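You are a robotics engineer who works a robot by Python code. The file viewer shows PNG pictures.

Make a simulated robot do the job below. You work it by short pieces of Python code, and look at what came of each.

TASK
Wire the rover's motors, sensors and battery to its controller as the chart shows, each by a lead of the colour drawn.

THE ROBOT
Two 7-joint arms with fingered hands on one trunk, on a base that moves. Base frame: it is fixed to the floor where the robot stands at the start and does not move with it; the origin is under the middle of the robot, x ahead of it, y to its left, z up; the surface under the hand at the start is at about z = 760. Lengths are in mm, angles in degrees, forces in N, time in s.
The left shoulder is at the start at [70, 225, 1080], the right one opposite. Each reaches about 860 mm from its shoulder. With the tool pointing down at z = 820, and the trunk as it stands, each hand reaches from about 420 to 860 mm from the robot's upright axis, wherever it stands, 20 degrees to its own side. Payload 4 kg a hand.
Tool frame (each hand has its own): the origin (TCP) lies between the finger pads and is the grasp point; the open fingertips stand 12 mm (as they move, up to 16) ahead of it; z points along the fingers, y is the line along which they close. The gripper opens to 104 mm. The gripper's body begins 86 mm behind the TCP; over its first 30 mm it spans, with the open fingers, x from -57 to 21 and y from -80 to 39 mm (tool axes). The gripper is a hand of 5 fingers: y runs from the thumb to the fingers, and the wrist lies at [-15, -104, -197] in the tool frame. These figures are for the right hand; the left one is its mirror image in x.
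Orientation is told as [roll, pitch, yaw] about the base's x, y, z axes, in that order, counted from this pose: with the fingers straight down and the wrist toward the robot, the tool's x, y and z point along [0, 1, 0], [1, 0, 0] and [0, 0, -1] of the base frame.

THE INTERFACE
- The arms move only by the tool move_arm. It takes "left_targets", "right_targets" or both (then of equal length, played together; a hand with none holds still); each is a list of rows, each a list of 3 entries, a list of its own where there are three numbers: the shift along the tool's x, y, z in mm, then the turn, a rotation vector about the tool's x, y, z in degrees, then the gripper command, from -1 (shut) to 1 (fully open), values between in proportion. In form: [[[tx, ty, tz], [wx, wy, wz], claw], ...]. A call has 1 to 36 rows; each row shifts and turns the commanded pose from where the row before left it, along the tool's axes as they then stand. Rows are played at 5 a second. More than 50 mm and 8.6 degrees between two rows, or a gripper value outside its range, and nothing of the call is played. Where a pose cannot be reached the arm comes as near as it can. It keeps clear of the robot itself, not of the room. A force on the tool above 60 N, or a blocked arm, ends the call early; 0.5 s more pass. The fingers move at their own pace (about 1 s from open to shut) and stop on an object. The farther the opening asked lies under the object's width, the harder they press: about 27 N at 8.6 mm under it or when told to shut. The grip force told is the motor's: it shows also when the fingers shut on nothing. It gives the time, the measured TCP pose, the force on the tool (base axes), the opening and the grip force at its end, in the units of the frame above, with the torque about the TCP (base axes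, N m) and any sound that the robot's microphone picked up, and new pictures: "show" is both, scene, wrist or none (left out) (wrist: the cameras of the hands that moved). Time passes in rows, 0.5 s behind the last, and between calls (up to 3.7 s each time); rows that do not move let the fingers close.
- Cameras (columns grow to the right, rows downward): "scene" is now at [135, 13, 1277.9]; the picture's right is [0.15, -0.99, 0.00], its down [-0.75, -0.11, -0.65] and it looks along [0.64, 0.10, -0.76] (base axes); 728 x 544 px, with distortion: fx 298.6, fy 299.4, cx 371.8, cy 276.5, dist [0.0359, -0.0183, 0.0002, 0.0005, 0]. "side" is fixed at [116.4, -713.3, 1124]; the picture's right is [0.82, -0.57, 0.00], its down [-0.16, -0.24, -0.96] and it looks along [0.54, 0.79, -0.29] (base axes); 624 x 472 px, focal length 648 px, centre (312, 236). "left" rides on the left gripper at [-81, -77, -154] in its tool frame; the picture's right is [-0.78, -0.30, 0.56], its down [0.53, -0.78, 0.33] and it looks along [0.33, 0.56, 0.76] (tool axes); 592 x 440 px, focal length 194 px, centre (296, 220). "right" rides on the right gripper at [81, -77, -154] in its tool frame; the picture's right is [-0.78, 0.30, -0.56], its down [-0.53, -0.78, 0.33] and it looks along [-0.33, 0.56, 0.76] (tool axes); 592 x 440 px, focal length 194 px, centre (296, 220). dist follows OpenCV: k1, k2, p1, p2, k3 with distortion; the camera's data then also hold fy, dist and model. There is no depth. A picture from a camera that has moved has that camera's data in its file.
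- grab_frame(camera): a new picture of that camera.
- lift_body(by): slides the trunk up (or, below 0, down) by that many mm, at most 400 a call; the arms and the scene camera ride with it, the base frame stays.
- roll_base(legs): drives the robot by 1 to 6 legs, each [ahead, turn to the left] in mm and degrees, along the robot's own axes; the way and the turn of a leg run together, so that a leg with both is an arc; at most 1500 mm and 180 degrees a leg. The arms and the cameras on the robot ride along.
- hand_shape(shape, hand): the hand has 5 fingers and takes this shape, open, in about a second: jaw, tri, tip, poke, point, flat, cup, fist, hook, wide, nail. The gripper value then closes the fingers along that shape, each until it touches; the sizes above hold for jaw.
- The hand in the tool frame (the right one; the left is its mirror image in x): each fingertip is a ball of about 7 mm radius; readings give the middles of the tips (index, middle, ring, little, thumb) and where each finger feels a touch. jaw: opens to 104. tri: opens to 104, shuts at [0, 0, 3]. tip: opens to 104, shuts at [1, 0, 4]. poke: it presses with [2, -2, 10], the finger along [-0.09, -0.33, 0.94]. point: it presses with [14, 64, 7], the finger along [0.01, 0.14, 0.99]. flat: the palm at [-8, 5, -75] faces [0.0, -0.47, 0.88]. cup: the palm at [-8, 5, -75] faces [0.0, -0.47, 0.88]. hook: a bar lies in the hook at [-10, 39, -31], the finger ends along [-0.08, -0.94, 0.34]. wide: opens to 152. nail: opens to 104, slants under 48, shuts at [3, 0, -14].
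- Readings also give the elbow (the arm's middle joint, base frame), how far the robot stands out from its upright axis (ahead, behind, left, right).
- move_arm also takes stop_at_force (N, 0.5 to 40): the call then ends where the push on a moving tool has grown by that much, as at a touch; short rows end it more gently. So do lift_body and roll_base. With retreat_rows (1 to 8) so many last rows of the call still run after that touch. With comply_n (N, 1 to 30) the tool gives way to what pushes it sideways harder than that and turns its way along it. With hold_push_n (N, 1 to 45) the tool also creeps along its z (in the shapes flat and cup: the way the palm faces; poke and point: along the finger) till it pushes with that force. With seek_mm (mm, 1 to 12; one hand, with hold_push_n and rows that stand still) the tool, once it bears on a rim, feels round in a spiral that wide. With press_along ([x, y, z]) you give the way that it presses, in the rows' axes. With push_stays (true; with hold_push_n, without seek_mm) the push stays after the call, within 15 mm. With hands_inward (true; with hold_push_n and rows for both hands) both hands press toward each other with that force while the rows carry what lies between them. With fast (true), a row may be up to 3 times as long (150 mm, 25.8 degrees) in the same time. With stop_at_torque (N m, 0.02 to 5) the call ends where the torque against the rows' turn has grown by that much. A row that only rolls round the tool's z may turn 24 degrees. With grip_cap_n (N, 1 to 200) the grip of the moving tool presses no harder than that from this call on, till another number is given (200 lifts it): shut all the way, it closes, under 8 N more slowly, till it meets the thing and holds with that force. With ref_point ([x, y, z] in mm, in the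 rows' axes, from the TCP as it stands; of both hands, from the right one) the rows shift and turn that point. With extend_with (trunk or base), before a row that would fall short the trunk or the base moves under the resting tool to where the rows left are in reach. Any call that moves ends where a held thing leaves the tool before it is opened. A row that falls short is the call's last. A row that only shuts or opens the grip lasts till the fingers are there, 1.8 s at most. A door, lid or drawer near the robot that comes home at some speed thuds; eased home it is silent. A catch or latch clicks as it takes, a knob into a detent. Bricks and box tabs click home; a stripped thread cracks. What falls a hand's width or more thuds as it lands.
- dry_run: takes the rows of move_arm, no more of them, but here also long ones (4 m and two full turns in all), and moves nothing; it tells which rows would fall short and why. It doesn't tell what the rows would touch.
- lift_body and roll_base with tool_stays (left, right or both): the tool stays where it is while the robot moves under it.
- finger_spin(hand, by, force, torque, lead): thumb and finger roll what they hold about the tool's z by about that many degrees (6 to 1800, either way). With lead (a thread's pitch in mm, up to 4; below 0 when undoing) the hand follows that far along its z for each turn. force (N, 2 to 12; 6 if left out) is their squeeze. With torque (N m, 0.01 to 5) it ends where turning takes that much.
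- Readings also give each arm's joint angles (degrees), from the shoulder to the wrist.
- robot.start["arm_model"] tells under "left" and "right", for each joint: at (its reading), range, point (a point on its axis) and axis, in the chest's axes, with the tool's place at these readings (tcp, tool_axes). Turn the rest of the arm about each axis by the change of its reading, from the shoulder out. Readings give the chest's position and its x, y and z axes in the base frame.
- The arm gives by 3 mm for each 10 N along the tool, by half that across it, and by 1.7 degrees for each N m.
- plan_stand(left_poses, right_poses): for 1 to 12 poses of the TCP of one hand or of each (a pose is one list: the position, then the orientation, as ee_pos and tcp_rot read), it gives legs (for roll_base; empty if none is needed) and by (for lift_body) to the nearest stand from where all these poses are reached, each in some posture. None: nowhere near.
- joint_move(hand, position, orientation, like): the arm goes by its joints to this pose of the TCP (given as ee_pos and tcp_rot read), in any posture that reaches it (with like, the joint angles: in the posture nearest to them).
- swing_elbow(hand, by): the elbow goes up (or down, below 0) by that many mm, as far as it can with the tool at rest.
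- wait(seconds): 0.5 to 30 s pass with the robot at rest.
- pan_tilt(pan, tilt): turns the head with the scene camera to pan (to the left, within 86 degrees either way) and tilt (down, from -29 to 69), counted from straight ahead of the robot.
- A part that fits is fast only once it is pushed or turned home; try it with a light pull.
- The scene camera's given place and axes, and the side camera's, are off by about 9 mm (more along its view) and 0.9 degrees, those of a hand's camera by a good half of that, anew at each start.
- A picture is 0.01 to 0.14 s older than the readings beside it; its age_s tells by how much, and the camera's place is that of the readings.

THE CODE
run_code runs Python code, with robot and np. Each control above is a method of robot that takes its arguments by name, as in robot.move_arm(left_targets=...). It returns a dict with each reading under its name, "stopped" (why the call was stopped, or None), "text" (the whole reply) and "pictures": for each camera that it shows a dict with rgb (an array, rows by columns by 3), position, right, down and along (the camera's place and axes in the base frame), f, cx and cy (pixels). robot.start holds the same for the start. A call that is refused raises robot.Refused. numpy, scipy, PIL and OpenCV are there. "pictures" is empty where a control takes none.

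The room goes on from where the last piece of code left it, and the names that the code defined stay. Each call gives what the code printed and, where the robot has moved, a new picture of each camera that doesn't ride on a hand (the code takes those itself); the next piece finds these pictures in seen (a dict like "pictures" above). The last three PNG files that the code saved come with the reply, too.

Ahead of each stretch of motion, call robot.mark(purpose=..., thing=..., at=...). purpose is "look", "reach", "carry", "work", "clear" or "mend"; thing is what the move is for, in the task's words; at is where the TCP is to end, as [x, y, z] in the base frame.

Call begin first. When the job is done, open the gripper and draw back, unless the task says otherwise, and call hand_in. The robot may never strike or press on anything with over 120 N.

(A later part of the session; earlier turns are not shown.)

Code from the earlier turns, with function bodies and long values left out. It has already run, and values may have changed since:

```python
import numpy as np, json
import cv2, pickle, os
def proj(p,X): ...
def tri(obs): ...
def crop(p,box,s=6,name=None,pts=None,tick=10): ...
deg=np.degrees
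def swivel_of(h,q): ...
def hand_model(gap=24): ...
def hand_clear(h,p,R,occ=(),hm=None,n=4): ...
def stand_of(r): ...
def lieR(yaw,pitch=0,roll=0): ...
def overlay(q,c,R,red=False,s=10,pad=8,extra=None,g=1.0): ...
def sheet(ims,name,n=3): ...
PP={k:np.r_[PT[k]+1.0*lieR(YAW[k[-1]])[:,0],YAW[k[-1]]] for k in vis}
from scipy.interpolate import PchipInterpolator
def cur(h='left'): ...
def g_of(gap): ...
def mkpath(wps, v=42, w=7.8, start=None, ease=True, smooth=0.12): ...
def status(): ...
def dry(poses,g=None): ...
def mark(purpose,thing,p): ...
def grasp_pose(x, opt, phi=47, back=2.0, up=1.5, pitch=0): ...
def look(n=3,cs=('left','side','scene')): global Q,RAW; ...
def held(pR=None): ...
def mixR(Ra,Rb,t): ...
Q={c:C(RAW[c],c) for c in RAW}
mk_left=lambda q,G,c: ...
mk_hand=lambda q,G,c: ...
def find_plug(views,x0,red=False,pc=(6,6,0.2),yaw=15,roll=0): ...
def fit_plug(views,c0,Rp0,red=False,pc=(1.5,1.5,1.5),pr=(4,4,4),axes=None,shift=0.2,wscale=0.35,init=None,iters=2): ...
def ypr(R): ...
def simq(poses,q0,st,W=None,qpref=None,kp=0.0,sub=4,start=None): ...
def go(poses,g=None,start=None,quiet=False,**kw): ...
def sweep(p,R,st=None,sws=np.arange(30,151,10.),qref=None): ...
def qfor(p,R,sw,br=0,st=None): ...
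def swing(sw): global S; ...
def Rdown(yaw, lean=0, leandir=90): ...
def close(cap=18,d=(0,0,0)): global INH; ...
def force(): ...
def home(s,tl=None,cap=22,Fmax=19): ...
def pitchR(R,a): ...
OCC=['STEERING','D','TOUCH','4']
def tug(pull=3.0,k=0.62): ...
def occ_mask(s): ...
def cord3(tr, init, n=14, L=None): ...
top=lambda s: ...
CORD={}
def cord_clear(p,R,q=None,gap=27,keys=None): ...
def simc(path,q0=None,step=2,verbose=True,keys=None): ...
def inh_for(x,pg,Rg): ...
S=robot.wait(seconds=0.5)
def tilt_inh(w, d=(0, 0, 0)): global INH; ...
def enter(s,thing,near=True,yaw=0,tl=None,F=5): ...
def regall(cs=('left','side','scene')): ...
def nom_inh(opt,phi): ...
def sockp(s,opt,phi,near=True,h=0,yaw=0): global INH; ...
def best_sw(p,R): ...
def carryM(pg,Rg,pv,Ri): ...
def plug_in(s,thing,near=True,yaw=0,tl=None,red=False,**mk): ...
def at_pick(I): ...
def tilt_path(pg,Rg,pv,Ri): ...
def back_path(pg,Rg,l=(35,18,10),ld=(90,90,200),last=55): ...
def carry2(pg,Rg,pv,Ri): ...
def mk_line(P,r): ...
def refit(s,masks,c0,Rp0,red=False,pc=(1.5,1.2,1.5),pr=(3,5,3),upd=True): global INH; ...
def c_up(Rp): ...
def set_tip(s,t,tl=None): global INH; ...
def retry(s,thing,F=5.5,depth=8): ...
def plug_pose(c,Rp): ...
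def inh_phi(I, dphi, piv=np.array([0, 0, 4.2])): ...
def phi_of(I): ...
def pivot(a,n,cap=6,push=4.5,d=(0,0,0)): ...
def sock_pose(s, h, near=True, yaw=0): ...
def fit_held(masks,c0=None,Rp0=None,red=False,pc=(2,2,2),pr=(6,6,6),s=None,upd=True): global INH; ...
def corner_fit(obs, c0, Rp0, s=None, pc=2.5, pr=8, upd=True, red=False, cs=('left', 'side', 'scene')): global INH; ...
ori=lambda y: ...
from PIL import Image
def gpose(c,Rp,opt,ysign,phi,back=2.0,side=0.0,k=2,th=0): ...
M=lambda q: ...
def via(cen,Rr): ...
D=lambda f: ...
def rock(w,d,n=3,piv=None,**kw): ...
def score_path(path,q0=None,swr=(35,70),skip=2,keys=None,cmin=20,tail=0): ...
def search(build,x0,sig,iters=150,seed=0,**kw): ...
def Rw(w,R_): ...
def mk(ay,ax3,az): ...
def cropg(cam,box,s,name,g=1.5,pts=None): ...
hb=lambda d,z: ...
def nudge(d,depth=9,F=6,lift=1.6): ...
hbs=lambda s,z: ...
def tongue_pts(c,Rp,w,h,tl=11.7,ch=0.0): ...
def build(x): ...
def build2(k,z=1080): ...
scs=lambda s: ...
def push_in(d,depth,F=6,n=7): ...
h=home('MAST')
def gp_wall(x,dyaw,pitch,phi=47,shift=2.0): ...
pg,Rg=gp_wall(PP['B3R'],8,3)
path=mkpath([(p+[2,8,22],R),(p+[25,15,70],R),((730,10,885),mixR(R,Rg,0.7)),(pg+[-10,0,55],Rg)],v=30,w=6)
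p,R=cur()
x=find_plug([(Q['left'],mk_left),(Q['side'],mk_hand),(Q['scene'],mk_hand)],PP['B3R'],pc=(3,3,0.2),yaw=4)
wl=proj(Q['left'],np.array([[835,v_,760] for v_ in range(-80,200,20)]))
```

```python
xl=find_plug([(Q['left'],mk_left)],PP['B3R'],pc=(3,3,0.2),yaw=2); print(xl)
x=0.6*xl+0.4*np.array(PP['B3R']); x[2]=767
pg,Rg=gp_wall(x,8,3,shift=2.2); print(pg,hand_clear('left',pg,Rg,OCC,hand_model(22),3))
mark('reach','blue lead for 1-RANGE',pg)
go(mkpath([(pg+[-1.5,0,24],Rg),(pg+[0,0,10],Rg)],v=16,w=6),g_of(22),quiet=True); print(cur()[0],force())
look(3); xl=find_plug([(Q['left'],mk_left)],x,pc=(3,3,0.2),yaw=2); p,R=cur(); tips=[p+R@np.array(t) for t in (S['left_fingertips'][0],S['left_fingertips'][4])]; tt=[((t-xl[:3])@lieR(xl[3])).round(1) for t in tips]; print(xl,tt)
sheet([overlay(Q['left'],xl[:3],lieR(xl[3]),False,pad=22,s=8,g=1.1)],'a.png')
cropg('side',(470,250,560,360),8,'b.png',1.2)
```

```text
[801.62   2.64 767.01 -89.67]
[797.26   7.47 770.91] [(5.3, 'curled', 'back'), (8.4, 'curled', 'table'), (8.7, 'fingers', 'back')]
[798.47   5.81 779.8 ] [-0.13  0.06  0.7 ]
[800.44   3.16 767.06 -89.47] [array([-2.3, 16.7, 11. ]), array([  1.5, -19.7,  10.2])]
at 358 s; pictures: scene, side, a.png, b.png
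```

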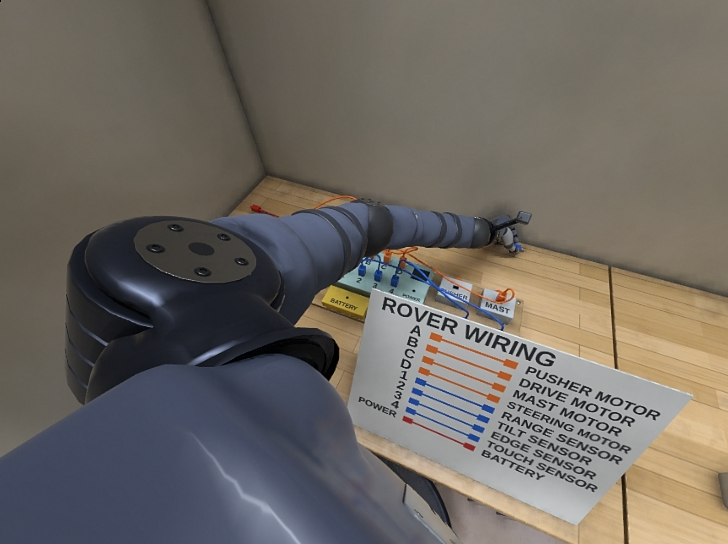

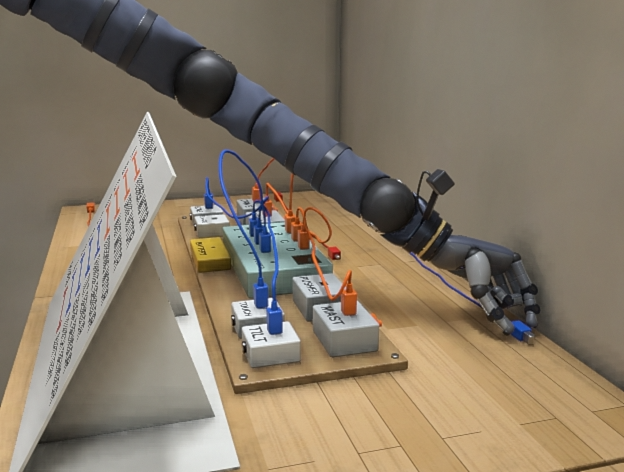

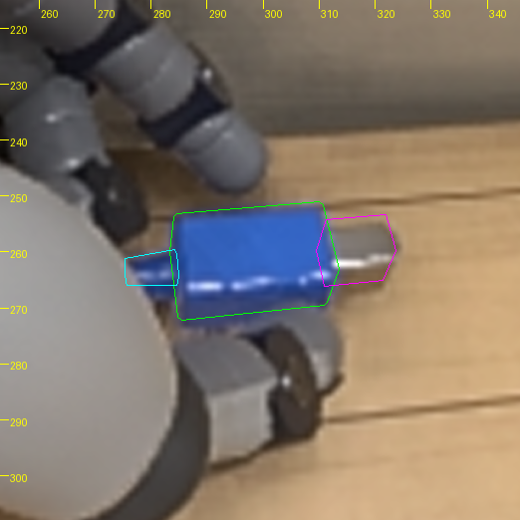

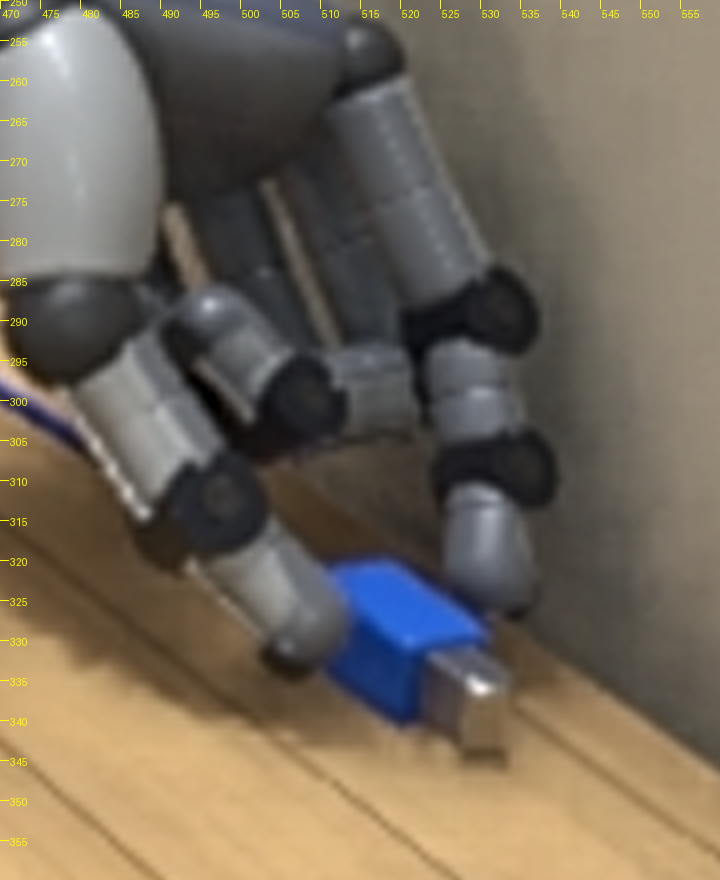

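```python
push_in((0.0,1.5),8.5,F=2.5,n=4)
look(3); xl=find_plug([(Q['left'],mk_left)],xl,pc=(3,3,0.2),yaw=2); p,R=cur(); tips=[p+R@np.array(t) for t in (S['left_fingertips'][0],S['left_fingertips'][4])]; tt=[((t-xl[:3])@lieR(xl[3])).round(1) for t in tips]; print(xl,tt)
cropg('side',(485,290,550,360),10,'b.png',1.2,proj(Q['side'],np.array(tips)))
```

```text
t 359.2 stop: None | p [797.74   7.67 772.9 ] F [-0.66  0.73  1.7 ] Tq [-0.    0.07 -0.03] gap 23.2 gf 0.1 
  q [52.7, 24.5, -76.4, 38.0, 13.9, -10.8, 116.7] sw 79 arm clear 29 chest z 1236.8 tips [-0.4, 18.3, 4.1] [-1.1, -18.6, 2.7]
   left_touch : [None, None, None, None, [5.1, -20.4, 11.3]]
   left joints allow a turn about the tool's z of : [30.0, -50.0]
  err [-0.73  0.37  1.6 ] [-0.14  0.28 -0.01]
[799.45   2.49 767.09 -89.48] [array([-4.8, 17. ,  4. ]), array([  0.1, -19.6,   3.6])]
at 359 s; pictures: scene, side, b.png
```

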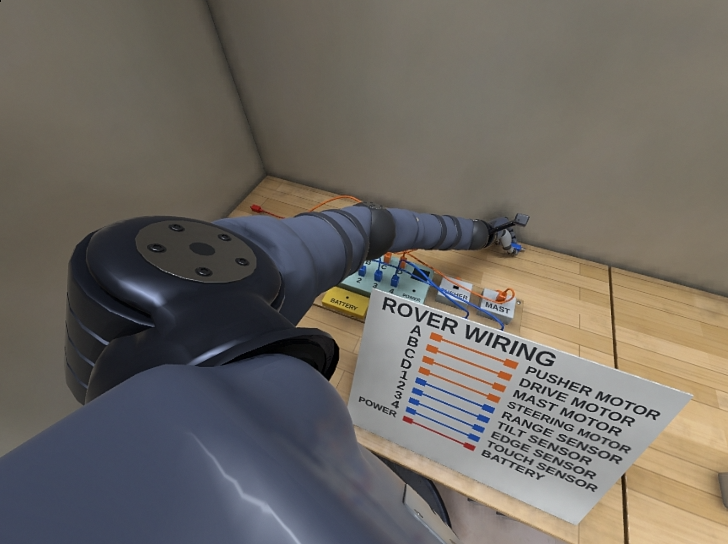

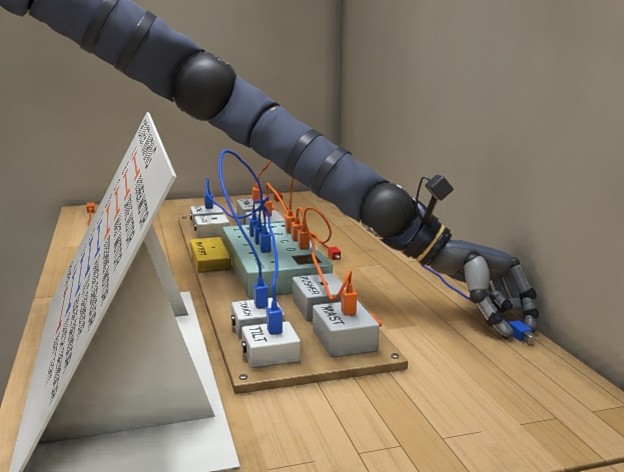

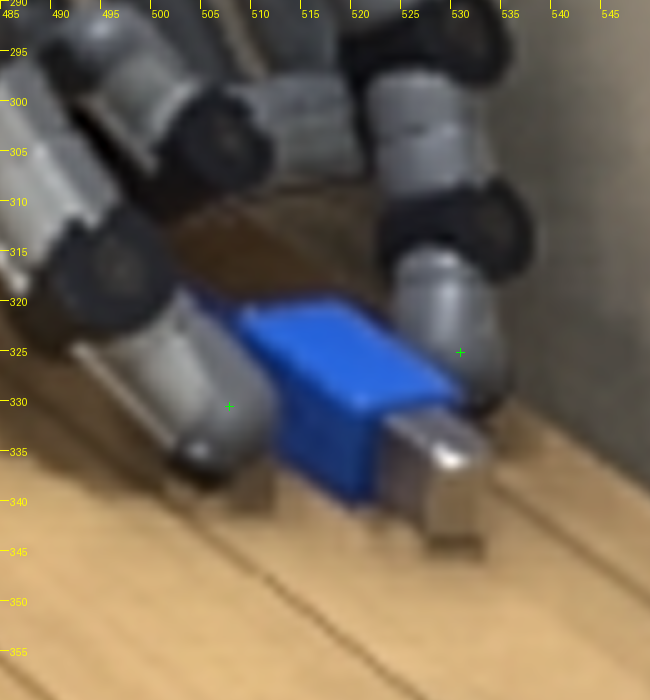

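```python
PICK=(np.r_[xl[:2],768.0,xl[3]+5],2,pg,Rg)
close(18,(-0.5,0,0.2))
look(3); c0_,Rp0_=held(); c,Rp=fit_plug([(Q['left'],mk_left)],c0_,Rp0_,False,pc=(1.5,1.5,1.0),pr=(4,4,5)); p,R=cur(); INH=(R.T@(c-p),R.T@Rp); print(INH[0],phi_of(INH),ypr(Rp))
print([((p+R@np.array(t)-c)@Rp).round(1) for t in S['left_touch'] if t is not None])
sheet([overlay(Q['left'],c,Rp,False,pad=22,s=8,g=1.1)],'a.png')
cropg('side',(485,290,550,360),8,'b.png',1.2)
pv,Ri=sock_pose('RANGE',26,True); print(pv); sweep(*sock_pose('RANGE',0,True),sws=np.arange(20,101,10.))
```

```text
t 360.9 stop: None | p [799.51   8.05 772.6 ] F [ 0.98 -0.09  0.9 ] Tq [ 0.01  0.   -0.01] gap 13.5 gf 8.2 
  q [52.5, 24.6, -76.1, 38.3, 13.5, -11.0, 116.8] sw 79 arm clear 29 chest z 1236.8 tips [-0.5, 11.2, 4.2] [-1.1, -15.5, 2.6]
   left_mean force : [0.03, -0.3, 1.11]
   left_touch : [[-1.4, 6.9, 3.6], None, None, None, [-0.6, -11.1, 3.2]]
   right_mean force : [0.03, 0.34, -0.07]
   left joints allow a turn about the tool's z of : [30.0, -50.0]
  err [ 2.27  0.38 -0.5 ] [0.  0.  0.1]
in hand [-1.6  -1.3   6.34]
[-1.5  -4.51  5.35] -46.53237124580401 [-85.68   0.8   -0.29]
[array([-2.2, 11.2,  1.8]), array([-1.6, -6.8,  0.6])]
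[488.61 510.25 845.01]
  sw 20 room 74 body 36 [-34.   9.  25. 123. -32. -60.   9.] [ 148.   60. -171.]
  sw 30 room 74 body 55 [-37.  17.  20. 123. -31. -64.  17.] [ 149.   64. -163.]
  sw 40 room 74 body 74 [-40.  25.  16. 123. -30. -69.  26.] [ 150.   69. -154.]
  sw 50 room 74 body 91 [-42.  33.  12. 123. -29. -73.  34.] [ 151.   73. -146.]
  sw 60 room 74 body 108 [-44.  41.   7. 123. -26. -78.  42.] [ 154.   78. -138.]
  sw 70 room 74 body 122 [-45.  50.   3. 123. -24. -81.  50.] [ 156.   81. -130.]
  sw 80 room 74 body 135 [-45.  58.  -2. 123. -20. -85.  59.] [ 160.   85. -121.]
  sw 90 room 74 body 144 [-43.  67.  -9. 123. -16. -88.  67.] [ 164.   88. -113.]
  sw 100 room 74 body 151 [-37.  75. -21. 123. -12. -90.  76.] [ 168.   90. -104.]
at 361 s; pictures: scene, side, a.png, b.png
```

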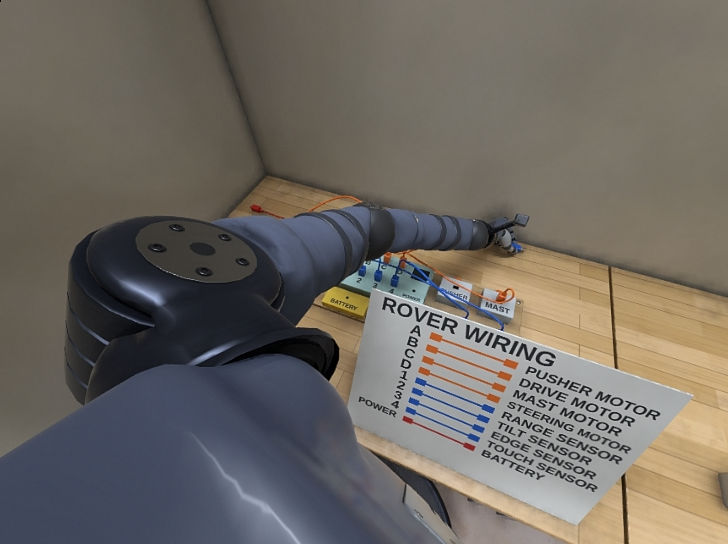

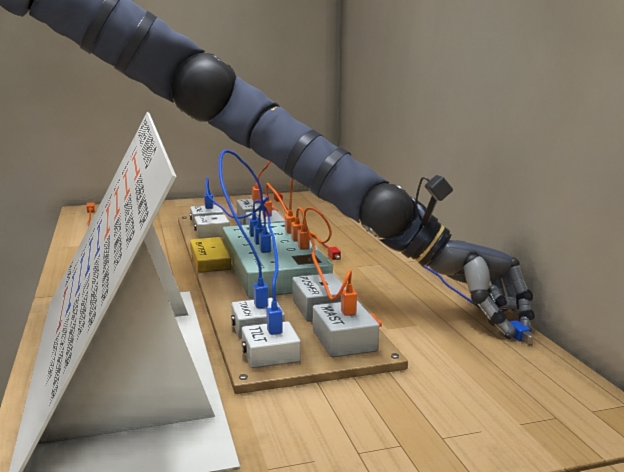

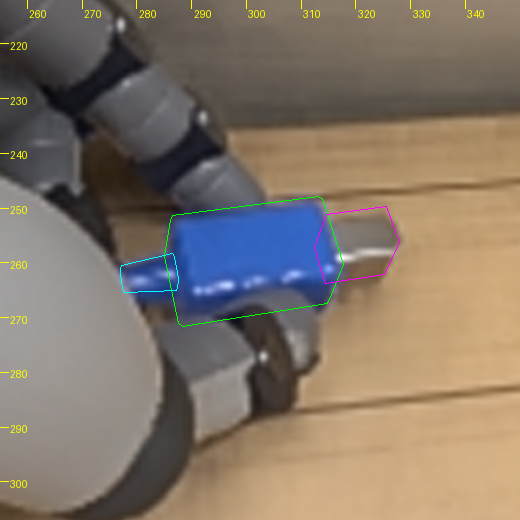

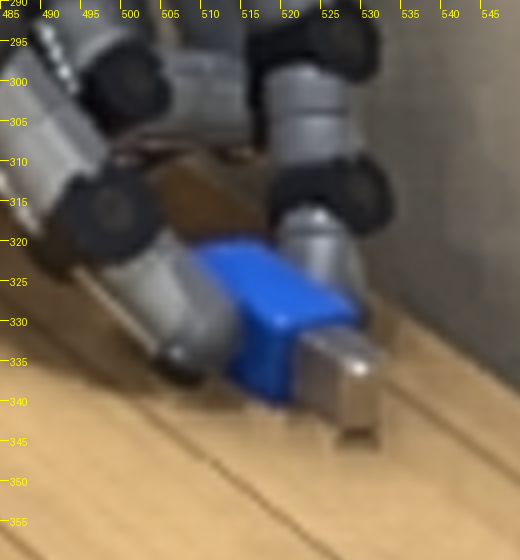

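```python
p,R=cur()
PW=[(780,190,990),(765,400,1165),(715,590,1200),(600,690,1200),(470,700,1160),(455,610,1010)]
RW=[Rw((0,-12,0),Rdown(5,30,100)),Rdown(5,35,160),Rdown(12,42,180),Rdown(22,42,205),Rdown(25,42,230),Rdown(12,40,255)]
def build(x):
    x=x.reshape(-1,3)
    return mkpath([(p+[-14,3,45],R)]+[(np.array(P_,float),Rw(w_,R_)) for P_,R_,w_ in zip(PW,RW,x)]+[(pv+[14,4,55],Ri),(pv+[4,0,6],Ri)],v=38,w=7.5)
path=build(np.zeros(18)); qs=simc(path,step=3,keys=['2','4','B','D','C'])
```

```text
n=39 room 47@0 body 75 joint -15(j3)@38 hand (10.8, 'curled', 'back')@0 max dq 14 end sw 120 [  98.   85. -162.  127.   -1.  -92.   92.]
cords (19, '4', 'forearm') @ 0
  0 [792.   9. 793.] sw 80 [ 53.  29. -76.  47.  14. -16. 117.] (10.8, 'curled', 'back') (19, '4', 'forearm')
  3 [783.  50. 884.] sw 83 [ 58.  44. -78.  74.  18. -31. 113.] (21.1, 'curled', 'back') (79, '4', 'forearm')
  6 [781. 150. 959.] sw 86 [ 64.  62. -81.  90.  25. -34. 105.] (24.5, 'curled', 'back') (125, 'B', 'forearm')
  9 [ 778.  238. 1037.] sw 85 [ 71.  77. -81. 100.  31. -38.  94.] (31.3, 'tips', 'back') (162, 'B', 'flange')
  12 [ 772.  323. 1120.] sw 79 [ 77.  88. -77. 106.  37. -43.  82.] (37.4, 'tips', 'back') (208, 'B', 'tips')
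  15 [ 763.  416. 1170.] sw 76 [ 80.  99. -75. 107.  39. -41.  73.] (47.5, 'tips', 'back') (226, 'B', 'tips')
  18 [ 738.  530. 1195.] sw 75 [ 80. 111. -76. 106.  40. -32.  68.] (73.2, 'tips', 'back') (257, 'B', 'tips')
  21 [ 690.  628. 1200.] sw 75 [ 81. 123. -79. 106.  36. -27.  67.] (122.8, 'tips', 'back') (290, 'B', 'tips')
  24 [ 594.  691. 1200.] sw 75 [ 83. 138. -81. 116.  30. -32.  66.] (107.4, 'curled', 'lwall') (319, 'B', 'tips')
  27 [ 476.  700. 1167.] sw 78 [ 84. 157. -87. 131.  22. -37.  63.] (111.1, 'curled', 'lwall') (325, 'B', 'tips')
  30 [ 458.  661. 1083.] sw 83 [  84.  153. -100.  139.   11.  -49.   59.] (156.8, 'curled', 'lwall') (256, 'B', 'tips')
  33 [461. 586. 984.] sw 87 [  90.  136. -123.  143.   -5.  -71.   59.] (126.3, 'cam', 'chart') (146, 'B', 'tips')
  36 [502. 515. 904.] sw 99 [ 101.  104. -148.  134.   -4.  -90.   69.] (76.5, 'wrist', 'chart') (60, 'B', 'tips')
  38 [493. 510. 851.] sw 120 [  98.   85. -162.  127.   -1.  -92.   92.] (40.6, 'tips', 'RANGE_m') (49, 'D', 'fingers')
at 361 s; pictures: none, as the robot has not moved
```

```python
wA=(np.array([778,170,985.]),RW[0]); pathA=mkpath([(p+[-14,3,45],R),wA],v=34,w=7); qA=simc(pathA,verbose=False,keys=['2','4','B','D','C'])
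sweep(*wA,sws=np.arange(0,81,10.))
def buildB(x):
    x=x.reshape(-1,3)
    return mkpath([(np.array(P_,float),Rw(w_,R_)) for P_,R_,w_ in zip(PW[1:],RW[1:],x)]+[(pv+[14,4,55],Ri),(pv+[4,0,6],Ri)],start=wA,v=38,w=7.5)
for sw in (25,35,45):
    print(sw); qs=simc(buildB(np.zeros(15)),qfor(*wA,sw),step=4,keys=['2','4','B','D','C'],verbose=(sw==35))
```

```text
n=10 room 43@0 body 88 joint 43(j4)@0 hand (9.4, 'curled', 'back')@0 max dq 10 end sw 86 [ 67.  66. -81.  94.  27. -36. 101.]
cords (18, '4', 'forearm') @ 0
  sw 0 room -0 body 54 [ 26.  15.  15.  94.  18. -65.  25.] [-162.   65. -155.]
  sw 10 room 37 body 68 [ 25.  22.   9.  94.  21. -63.  33.] [-159.   63. -147.]
  sw 20 room 67 body 83 [ 24.  29.   2.  94.  24. -60.  41.] [-156.   60. -139.]
  sw 30 room 92 body 97 [ 24.  36.  -5.  94.  26. -57.  49.] [-154.   57. -131.]
  sw 40 room 115 body 109 [ 26.  43. -13.  94.  28. -53.  57.] [-152.   53. -123.]
  sw 50 room 135 body 120 [ 29.  50. -22.  94.  29. -50.  66.] [-151.   50. -114.]
  sw 60 room 141 body 130 [ 34.  56. -34.  94.  30. -46.  75.] [-150.   46. -105.]
  sw 70 room 144 body 136 [ 43.  62. -48.  94.  30. -42.  84.] [-150.   42.  -96.]
  sw 80 room 146 body 141 [ 57.  65. -68.  94.  28. -38.  94.] [-152.   38.  -86.]
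25
n=32 room 67@31 body -30 joint 1(j4)@25 hand (29.5, 'curled', 'back')@0 max dq 10 end sw -4 [-22.  -8.  38. 127. -25. -54. -19.]
cords (49, 'D', 'fingers') @ 30
35
n=32 room 71@31 body -4 joint 1(j4)@25 hand (29.5, 'curled', 'back')@0 max dq 10 end sw 3 [-25.  -3.  35. 127. -27. -57. -12.]
cords (49, 'D', 'fingers') @ 30
  0 [ 778.  184. 1003.] sw 36 [ 25.  42.  -8.  96.  27. -57.  53.] (29.5, 'curled', 'back') (117, 'B', 'forearm')
  4 [ 773.  298. 1112.] sw 40 [ 20.  57.   5. 106.  33. -63.  51.] (36.4, 'tips', 'back') (194, 'B', 'forearm')
  8 [ 762.  425. 1172.] sw 35 [  2.  62.  32. 107.  38. -62.  39.] (48.5, 'tips', 'back') (228, 'B', 'tips')
  12 [ 723.  572. 1199.] sw 18 [ -9.  54.  59. 105.  42. -60.  17.] (88.6, 'tips', 'back') (272, 'B', 'tips')
  16 [ 622.  683. 1200.] sw 8 [-18.  46.  80. 112.  39. -67.   4.] (111.8, 'curled', 'lwall') (314, 'B', 'tips')
  20 [ 474.  700. 1165.] sw 8 [-27.  28.  96. 132.  37. -75.  -6.] (111.5, 'curled', 'lwall') (324, 'B', 'tips')
  24 [ 456.  634. 1043.] sw 17 [-30.  12.  76. 142.  20. -72. -13.] (183.8, 'cam', 'chart') (213, 'B', 'tips')
  28 [494. 530. 932.] sw 7 [-23.   3.  42. 138. -16. -69. -17.] (86.9, 'cam', 'chart') (76, 'B', 'tips')
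  31 [493. 510. 851.] sw 3 [-25.  -3.  35. 127. -27. -57. -12.] (40.6, 'tips', 'RANGE_m') (49, 'D', 'fingers')
45
n=32 room 72@31 body 18 joint 1(j4)@25 hand (29.5, 'curled', 'back')@0 max dq 12 end sw 9 [-28.   2.  31. 127. -27. -60.  -6.]
cords (49, 'D', 'fingers') @ 30
at 361 s; pictures: none, as the robot has not moved
```

```python
PW=[(780,190,990),(765,400,1165),(715,590,1200),(600,690,1200),(475,705,1160),(475,630,1000)]
RW=[RW[0],Rdown(5,35,160),Rdown(12,40,180),Rdown(20,36,205),Rdown(20,32,235),Rdown(10,32,262)]
for sw in (52,58,64,70,75):
    pth=buildB(np.zeros(15)); qs=simq(pth,qfor(*wA,sw),stand_of(S),sub=2); print(sw,[round(deg(swivel_of('left',q))) for q in qs[::4]],qs[-1].round(),score_path(pth,qfor(*wA,sw),keys=['2','4','B','D','C'])[1])
```

```text
52 [53, 63, 98, 99, 105, 114, 122, 115] [ 31.  88. -93. 127.  -3. -92.  87.] {'n': 32, 'jm': -11, 'sw': 115, 'room': 72, 'body': 73, 'cord': 49, 'hand': 32.8, 'dq': 17}
58 [59, 69, 94, 98, 103, 113, 120, 114] [ 35.  88. -96. 127.  -3. -92.  87.] {'n': 32, 'jm': -11, 'sw': 115, 'room': 72, 'body': 73, 'cord': 49, 'hand': 32.8, 'dq': 12}
64 [65, 73, 90, 95, 101, 111, 116, 112] [  41.   88. -102.  127.   -3.  -92.   88.] {'n': 32, 'jm': -11, 'sw': 115, 'room': 72, 'body': 74, 'cord': 49, 'hand': 32.8, 'dq': 12}
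70 [71, 75, 85, 91, 98, 107, 111, 110] [  48.   88. -110.  127.   -3.  -92.   88.] {'n': 32, 'jm': -10, 'sw': 115, 'room': 72, 'body': 74, 'cord': 49, 'hand': 32.8, 'dq': 12}
75 [75, 77, 82, 87, 94, 103, 106, 108] [  56.   88. -117.  127.   -3.  -92.   88.] {'n': 32, 'jm': -10, 'sw': 116, 'room': 72, 'body': 75, 'cord': 49, 'hand': 32.8, 'dq': 12}
at 361 s; pictures: none, as the robot has not moved
```

```python
q42=qfor(*wA,41)
x=search(buildB,np.zeros(15),[9]*15,iters=170,q0=q42,swr=(32,65),skip=0,tail=2,cmin=25,keys=['2','4','B','D','C'],seed=5)
pathB=buildB(x); qs=simc(pathB,q42,step=3,keys=['2','4','B','D','C'])
for sw in (36,46): print(sw,score_path(pathB,qfor(*wA,sw),keys=['B'])[1])
print([(pp.round().tolist(),(-(RR@INH[1][:,0])).round(2).tolist()) for pp,RR in pathB[8:28:3]])
```

```text
(np.float64(34.22059309710596), {'n': 32, 'jm': 9, 'sw': 53, 'room': 72, 'body': 99, 'cord': 72, 'hand': 29.2, 'dq': 13}) [ 17.   1. -12. -23.   5.  -0.  -5.  -1.   8.  -7.   8.   8.  10.  18.  13.]
n=32 room 72@31 body 98 joint 9(j4)@28 hand (29.2, 'curled', 'back')@0 max dq 13 end sw 52 [-43.  36.  15. 127. -24. -77.  32.]
cords (49, 'D', 'fingers') @ 30
  0 [ 778.  185. 1003.] sw 42 [ 26.  46. -13.  96.  29. -54.  57.] (29.2, 'curled', 'back') (123, 'B', 'forearm')
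  3 [ 775.  269. 1090.] sw 50 [ 25.  62.  -8. 103.  38. -59.  48.] (34.5, 'tips', 'back') (193, 'B', 'forearm')
  6 [ 768.  362. 1151.] sw 57 [  4.  77.  13. 105.  47. -53.  38.] (41.8, 'tips', 'back') (217, 'B', 'tips')
  9 [ 754.  468. 1183.] sw 33 [ -6.  65.  42. 102.  51. -61.  23.] (55.8, 'tips', 'back') (238, 'B', 'tips')
  12 [ 721.  578. 1200.] sw 13 [ -6.  57.  62.  97.  54. -69.  24.] (90.1, 'tips', 'back') (275, 'B', 'tips')
  15 [ 657.  660. 1200.] sw 9 [-13.  54.  75. 104.  41. -75.  18.] (115.3, 'palm', 'lwall') (303, 'B', 'tips')
  18 [ 554.  697. 1194.] sw 8 [-23.  48.  88. 117.  34. -88.   9.] (100.0, 'curled', 'lwall') (324, 'B', 'tips')
  21 [ 475.  703. 1146.] sw 15 [ -33.   45.   92.  123.   34. -102.   -0.] (101.5, 'curled', 'lwall') (316, 'B', 'tips')
  24 [ 475.  652. 1035.] sw 38 [ -41.   41.   66.  129.   17. -101.    7.] (165.1, 'curled', 'lwall') (200, 'B', 'cam')
  27 [488. 567. 953.] sw 50 [-43.  40.  38. 135.  -1. -95.  19.] (109.8, 'tips', 'plugEDGE') (98, 'B', 'fingers')
  30 [497. 511. 869.] sw 53 [-43.  37.  17. 130. -22. -79.  30.] (58.6, 'tips', 'RANGE_m') (49, 'D', 'fingers')
  31 [493. 510. 851.] sw 52 [-43.  36.  15. 127. -24. -77.  32.] (40.6, 'tips', 'RANGE_m') (49, 'D', 'fingers')
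36 {'n': 32, 'jm': 9, 'sw': 50, 'room': 72, 'body': 93, 'cord': 66, 'hand': 32.9, 'dq': 11}
46 {'n': 32, 'jm': 9, 'sw': 65, 'room': 72, 'body': 116, 'cord': 66, 'hand': 32.9, 'dq': 41}
[([761.0, 429.0, 1173.0], [-0.19, 0.77, 0.6]), ([734.0, 544.0, 1197.0], [-0.37, 0.87, 0.33]), ([684.0, 634.0, 1200.0], [-0.55, 0.76, 0.36]), ([596.0, 691.0, 1200.0], [-0.64, 0.48, 0.6]), ([478.0, 705.0, 1166.0], [-0.39, 0.4, 0.83]), ([475.0, 674.0, 1074.0], [-0.08, 0.23, 0.97]), ([479.0, 603.0, 975.0], [0.12, 0.07, 0.99])]
at 361 s; pictures: none, as the robot has not moved
```

```python
mark('carry','blue lead for 1-RANGE',pv)
go(pathA,grip_cap_n=20,quiet=True)
if not S['stopped']:
    swing(40)
    pathB=mkpath([(np.array(P_,float),Rw(w_,R_)) for P_,R_,w_ in zip(PW[1:],RW[1:],x.reshape(-1,3))]+[(pv+[14,4,55],Ri),(pv+[4,0,6],Ri)],v=38,w=7.5)
    qs=simc(pathB,verbose=False,keys=['2','4','B','D','C']); print(dry(pathB))
```

```text
swing by -156.04931483210476
t 365.3 stop: None | p [777.48 167.92 984.4 ] F [ 0.79 -0.79 -0.2 ] Tq [ 0.    0.02 -0.04] gap 12.9 gf 8.8 
  q [25.7, 44.6, -14.7, 94.6, 28.1, -52.4, 59.2] sw 42 arm clear 118 chest z 1235.7 tips [-0.5, 11.2, 4.2] [-2.1, -15.0, 3.0]
   left_touch : [[-1.1, 7.0, 3.7], None, None, None, [-2.3, -9.2, 3.0]]
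n=32 room 72@31 body 98 joint 9(j4)@28 hand (29.6, 'curled', 'back')@0 max dq 14 end sw 52 [-44.  36.  15. 128. -24. -77.  32.]
cords (49, 'D', 'fingers') @ 30
every row is in reach
None
at 365 s; pictures: scene, side
```

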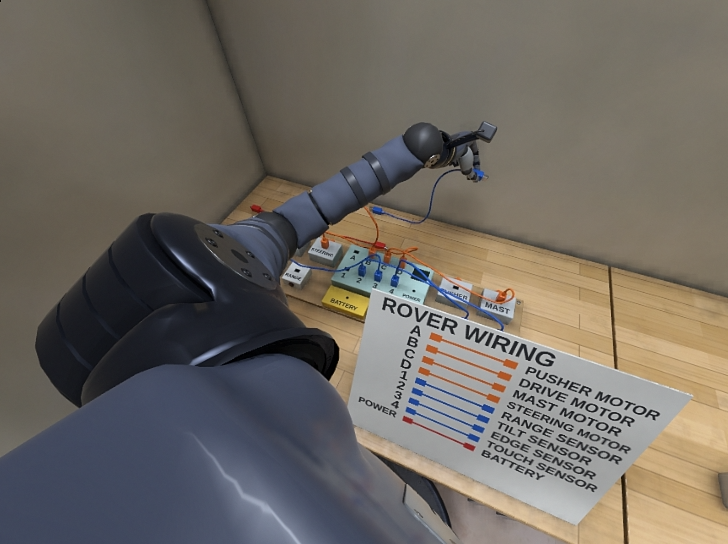

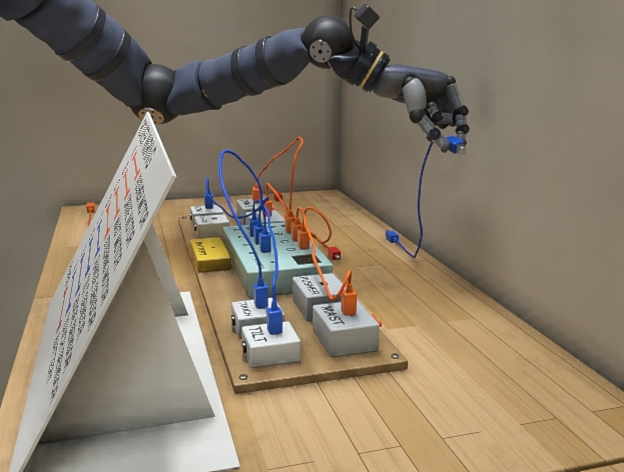

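```python
go(pathB[:21])
look(1)
for k in ('scene','side','left'):
    Image.fromarray(np.clip(RAW[k]['rgb'],0,255).astype(np.uint8)).resize((RAW[k]['rgb'].shape[1]*2,RAW[k]['rgb'].shape[0]*2),Image.BICUBIC).save(k+'_now.png')
```

```text
t 370.1 stop: None | p [ 473.84  705.16 1168.6 ] F [ 1.17 -0.03 -0.3 ] Tq [ 0.01  0.   -0.01] gap 11.3 gf 8.9 
  q [-29.6, 45.3, 96.6, 122.3, 36.4, -101.9, 0.5] sw 8 arm clear 182 chest z 1235.5 tips [-2.1, 10.5, 3.3] [-2.4, -14.0, 2.3]
   left_touch : [[-1.3, 6.8, 4.1], None, None, None, [-2.3, -8.7, 3.1]]
   left joints allow a turn about the tool's z of : [100.0, -40.0]
  err [-4.16  0.39  2.24] [0.06 0.07 0.39]
at 370 s; pictures: scene, side, scene_now.png, side_now.png, left_now.png
```

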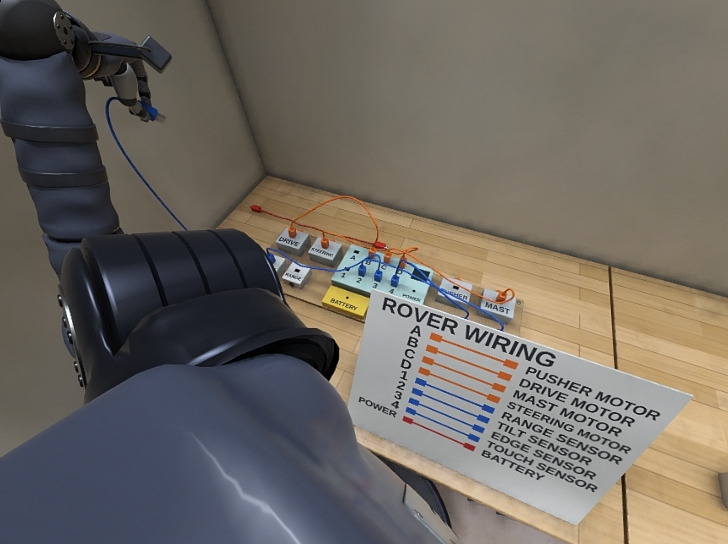

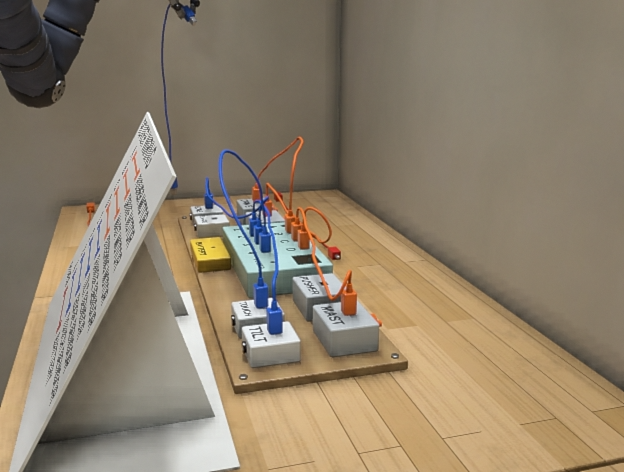

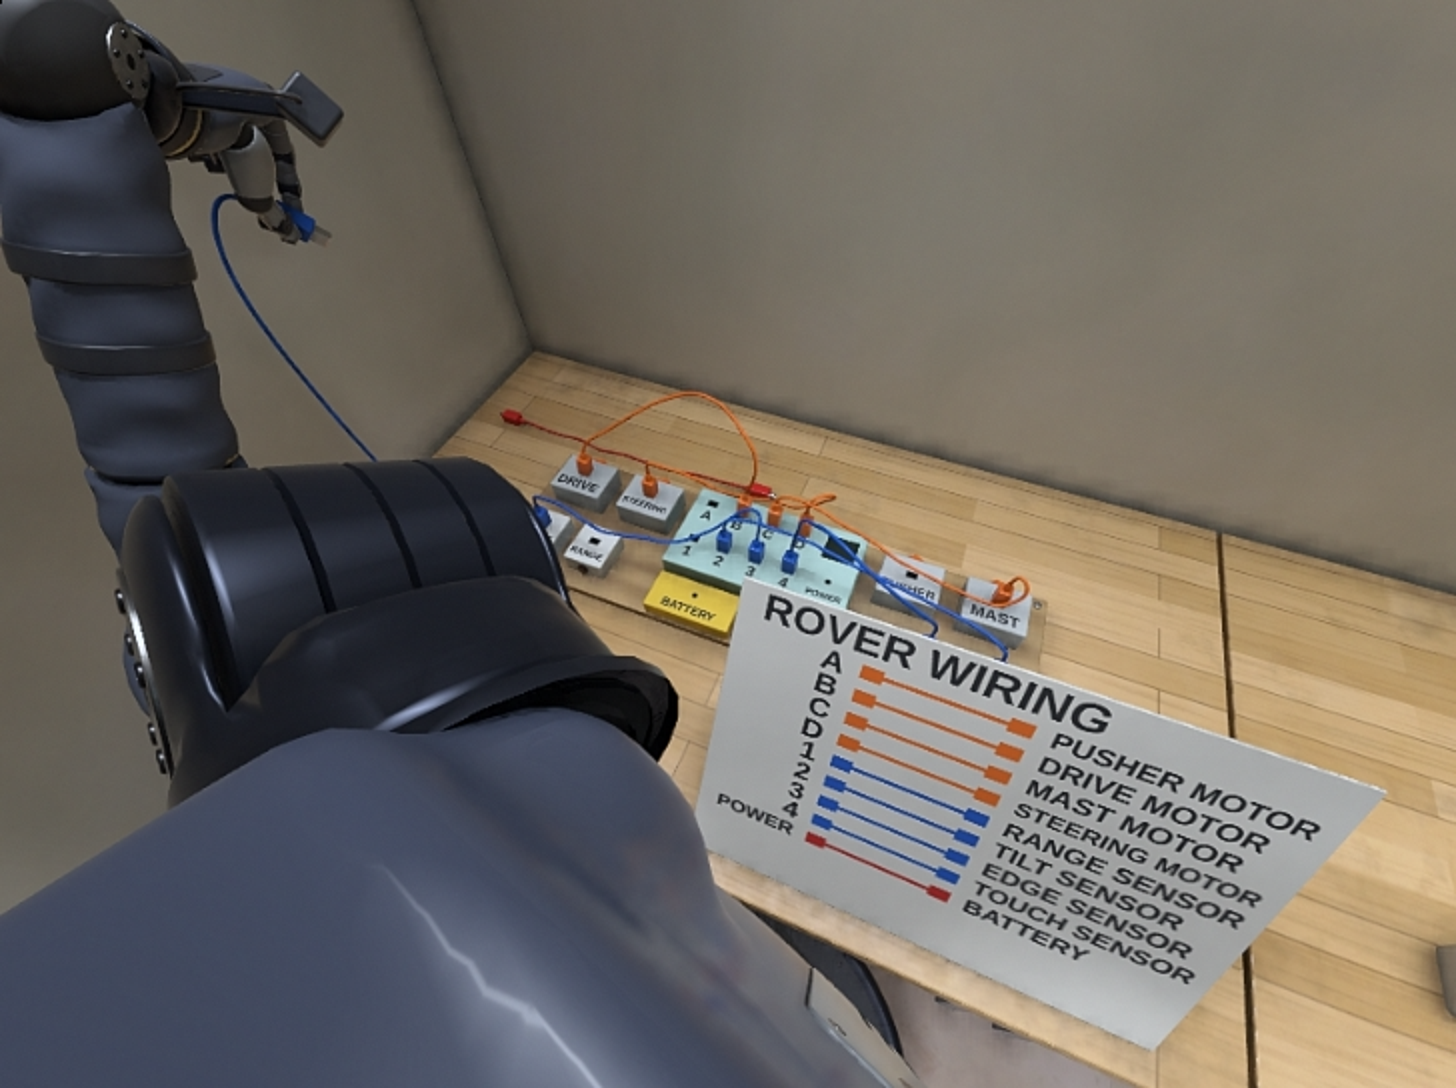

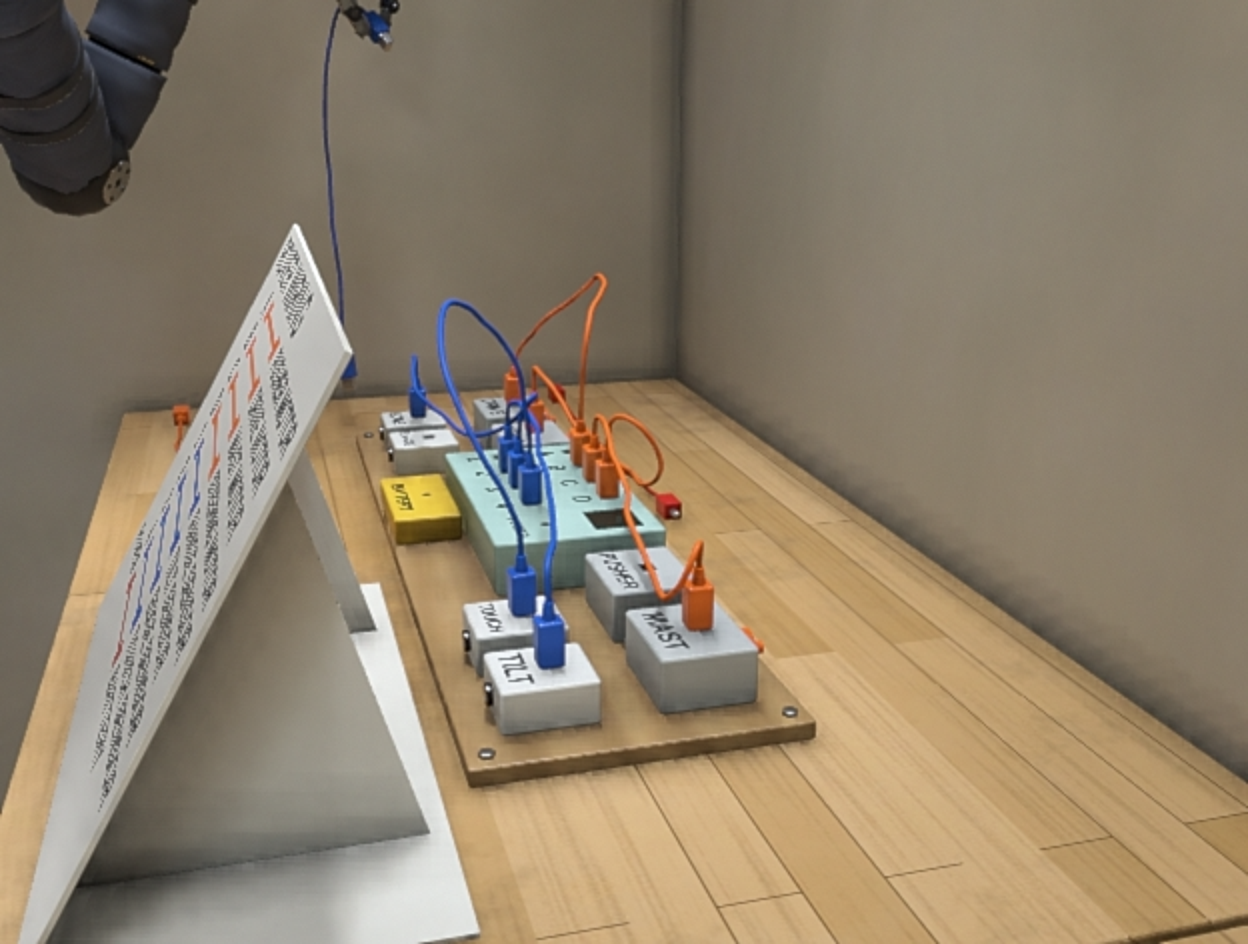

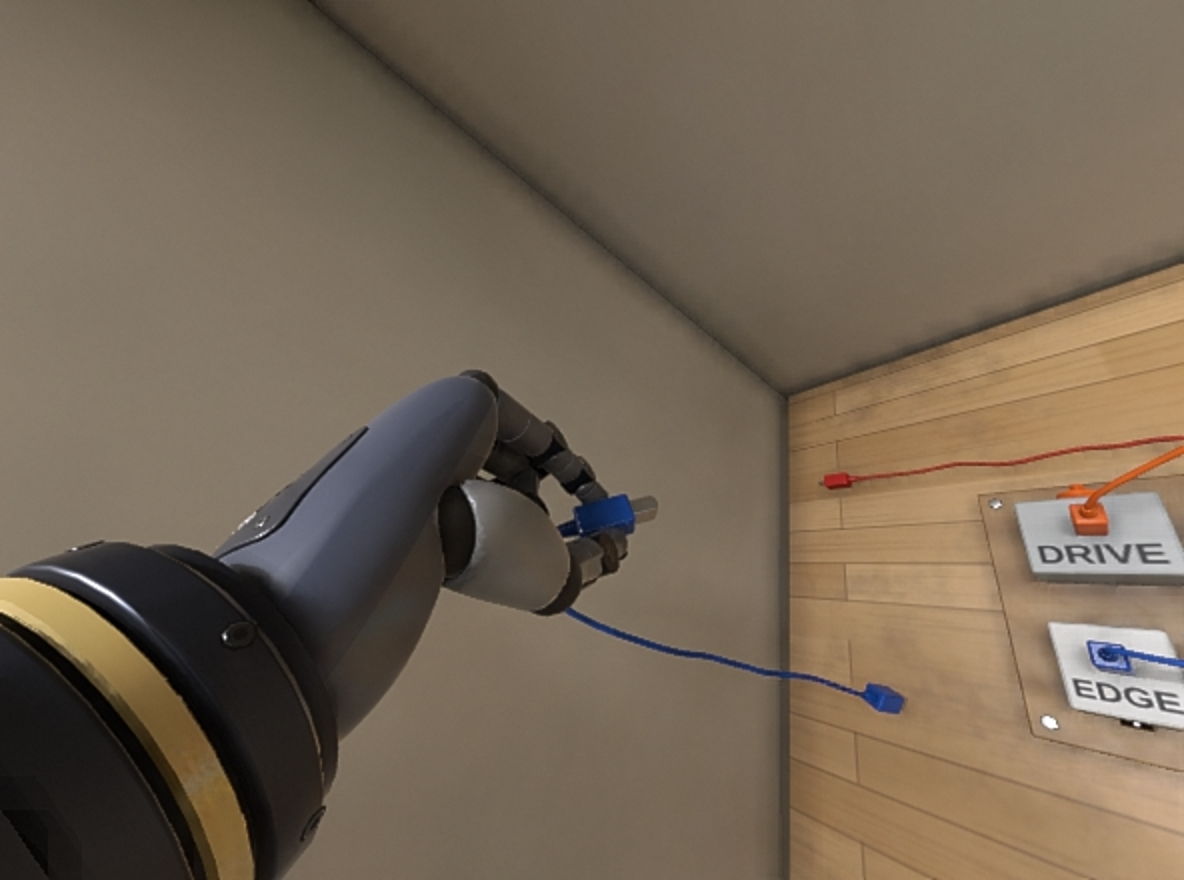

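```python
for i in range(2):
    look(1); regall()
    cropg('left',(420,330,465,368),12,'a.png',1.5); cropg('side',(162,168,190,200),14,'b.png',1.5)
    im=np.asarray(RAW['left']['rgb'],float)[335:365,425:465]; m=(im[...,2]-im[...,0]>40); m=cv2.erode(m.astype(np.uint8),np.ones((4,4),np.uint8))>0; yy,xx=np.nonzero(m); print(xx.mean()+425,yy.mean()+335)
print(tri([(Q['left'],(xx.mean()+425,yy.mean()+335)),(Q['side'],(174,183))]))
```

```text
no sockets
code250:4: RuntimeWarning: Mean of empty slice.
  im=np.asarray(RAW['left']['rgb'],float)[335:365,425:465]; m=(im[...,2]-im[...,0]>40); m=cv2.erode(m.astype(np.uint8),np.ones((4,4),np.uint8))>0; yy,xx=np.nonzero(m); print(xx.mean()+425,yy.mean()+335)
numpy/_core/_methods.py:144: RuntimeWarning: invalid value encountered in scalar divide
  ret = ret.dtype.type(ret / rcount)
nan nan
no sockets
nan nan
code250:5: RuntimeWarning: Mean of empty slice.
  print(tri([(Q['left'],(xx.mean()+425,yy.mean()+335)),(Q['side'],(174,183))]))
(array([nan, nan, nan]), [array([nan, nan]), array([nan, nan])])
at 374 s; pictures: a.png, b.png
```

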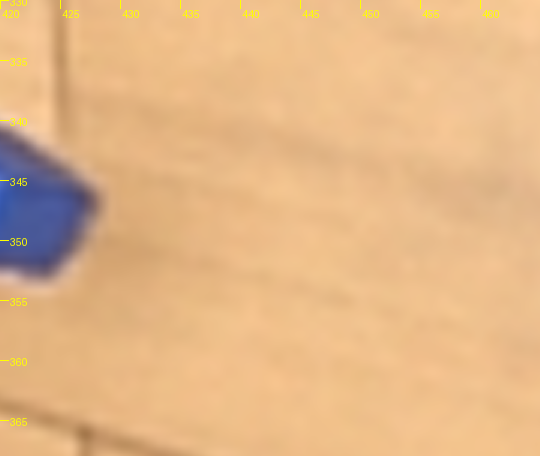

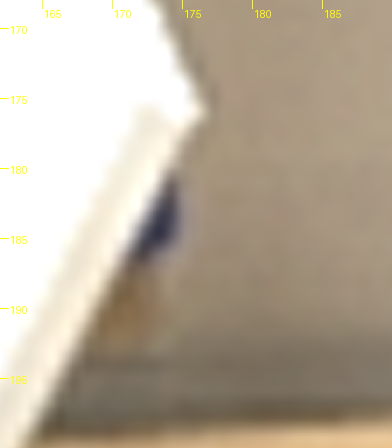

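```python
cropg('left',(380,315,450,375),10,'a.png',1.3)
im=np.asarray(RAW['left']['rgb'],float)[325:365,395:465]; m=(im[...,2]-im[...,0]>40); m=cv2.erode(m.astype(np.uint8),np.ones((5,5),np.uint8))>0; yy,xx=np.nonzero(m); uv=(xx.mean()+395,yy.mean()+325); print(uv)
print(tri([(Q['left'],uv),(Q['side'],(170.5,181.5))]))
p,R=cur()
def buildC(x):
    x=x.reshape(-1,3)
    return mkpath([((440,718,1118),Rw(x[0],R)),((452,625,1078),Rw(x[1],Rdown(20,30,262))),((485,545,975),Rw(x[2],Rdown(8,34,270))),(pv+[16,2,55],Ri),(pv+[5,0,6],Ri)],v=30,w=7)
print(score_path(buildC(np.zeros(9)),keys=['B','D'])); x=search(buildC,np.zeros(9),[7]*9,iters=80,swr=(35,65),skip=0,tail=2,keys=['2','4','B','D','C'],seed=6)
pathC=buildC(x); qs=simc(pathC,step=2,keys=['B','D','3'])
```

```text
(np.float64(418.23809523809524), np.float64(346.76190476190476))
(array([426.06, 758.31, 819.21]), [array([ 0.  , -0.03]), array([-0.02,  0.  ])])
(np.float64(37.26333329310888), {'n': 16, 'jm': 0, 'sw': 32, 'room': 72, 'body': 61, 'cord': 47, 'hand': 40.6, 'dq': 9})
(np.float64(27.60695340627703), {'n': 16, 'jm': 4, 'sw': 55, 'room': 72, 'body': 101, 'cord': 64, 'hand': 82.3, 'dq': 10}) [-3.  4. -9. -7.  1. 14.  6. 13.  5.]
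n=16 room 72@14 body 101 joint 4(j6)@6 hand (40.6, 'tips', 'RANGE_m')@15 max dq 10 end sw 54 [-44.  38.  14. 128. -24. -78.  33.]
cords (-10, '3', 'fingers') @ 15
  0 [ 461.  713. 1153.] sw 7 [ -30.   43.   99.  121.   40. -101.   -4.] (87.0, 'curled', 'lwall') (290, '3', 'forearm')
  2 [ 440.  715. 1111.] sw 7 [ -30.   37.  100.  121.   44. -100.  -12.] (82.9, 'curled', 'lwall') (275, '3', 'tips')
  4 [ 447.  655. 1090.] sw 16 [ -30.   35.   85.  134.   28. -105.    6.] (147.3, 'curled', 'lwall') (227, '3', 'tips')
  6 [ 457.  605. 1061.] sw 28 [ -33.   37.   69.  140.   18. -111.   15.] (200.3, 'cam', 'chart') (185, '3', 'tips')
  8 [ 471.  571. 1019.] sw 39 [ -36.   41.   55.  139.   13. -110.   16.] (144.1, 'cam', 'chart') (138, '3', 'tips')
  10 [486. 543. 972.] sw 48 [ -37.   46.   39.  136.    9. -108.   18.] (101.5, 'cam', 'chart') (89, '3', 'tips')
  12 [502. 517. 920.] sw 54 [-42.  42.  25. 135.  -9. -90.  25.] (82.3, 'wrist', 'chart') (39, '3', 'tips')
  14 [498. 510. 864.] sw 55 [-44.  39.  16. 129. -22. -80.  32.] (54.0, 'tips', 'RANGE_m') (-4, '3', 'tips')
  15 [494. 510. 851.] sw 54 [-44.  38.  14. 128. -24. -78.  33.] (40.6, 'tips', 'RANGE_m') (-10, '3', 'fingers')
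at 374 s; pictures: a.png
```

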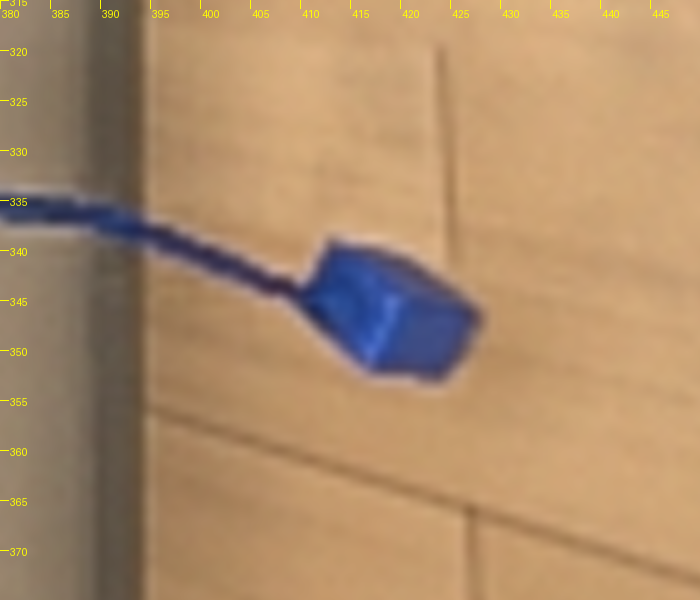

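```python
look(3); regall(('side','scene'))
crop(RAW['side'],(190,160,290,240),10,'b.png',tick=10,pts=proj(Q['side'],CORD['3'][::4]))
crop(RAW['scene'],(255,225,405,295),8,'c.png',tick=10,pts=proj(Q['scene'],CORD['3'][::4]))
```

```text
at 374 s; pictures: b.png, c.png
```

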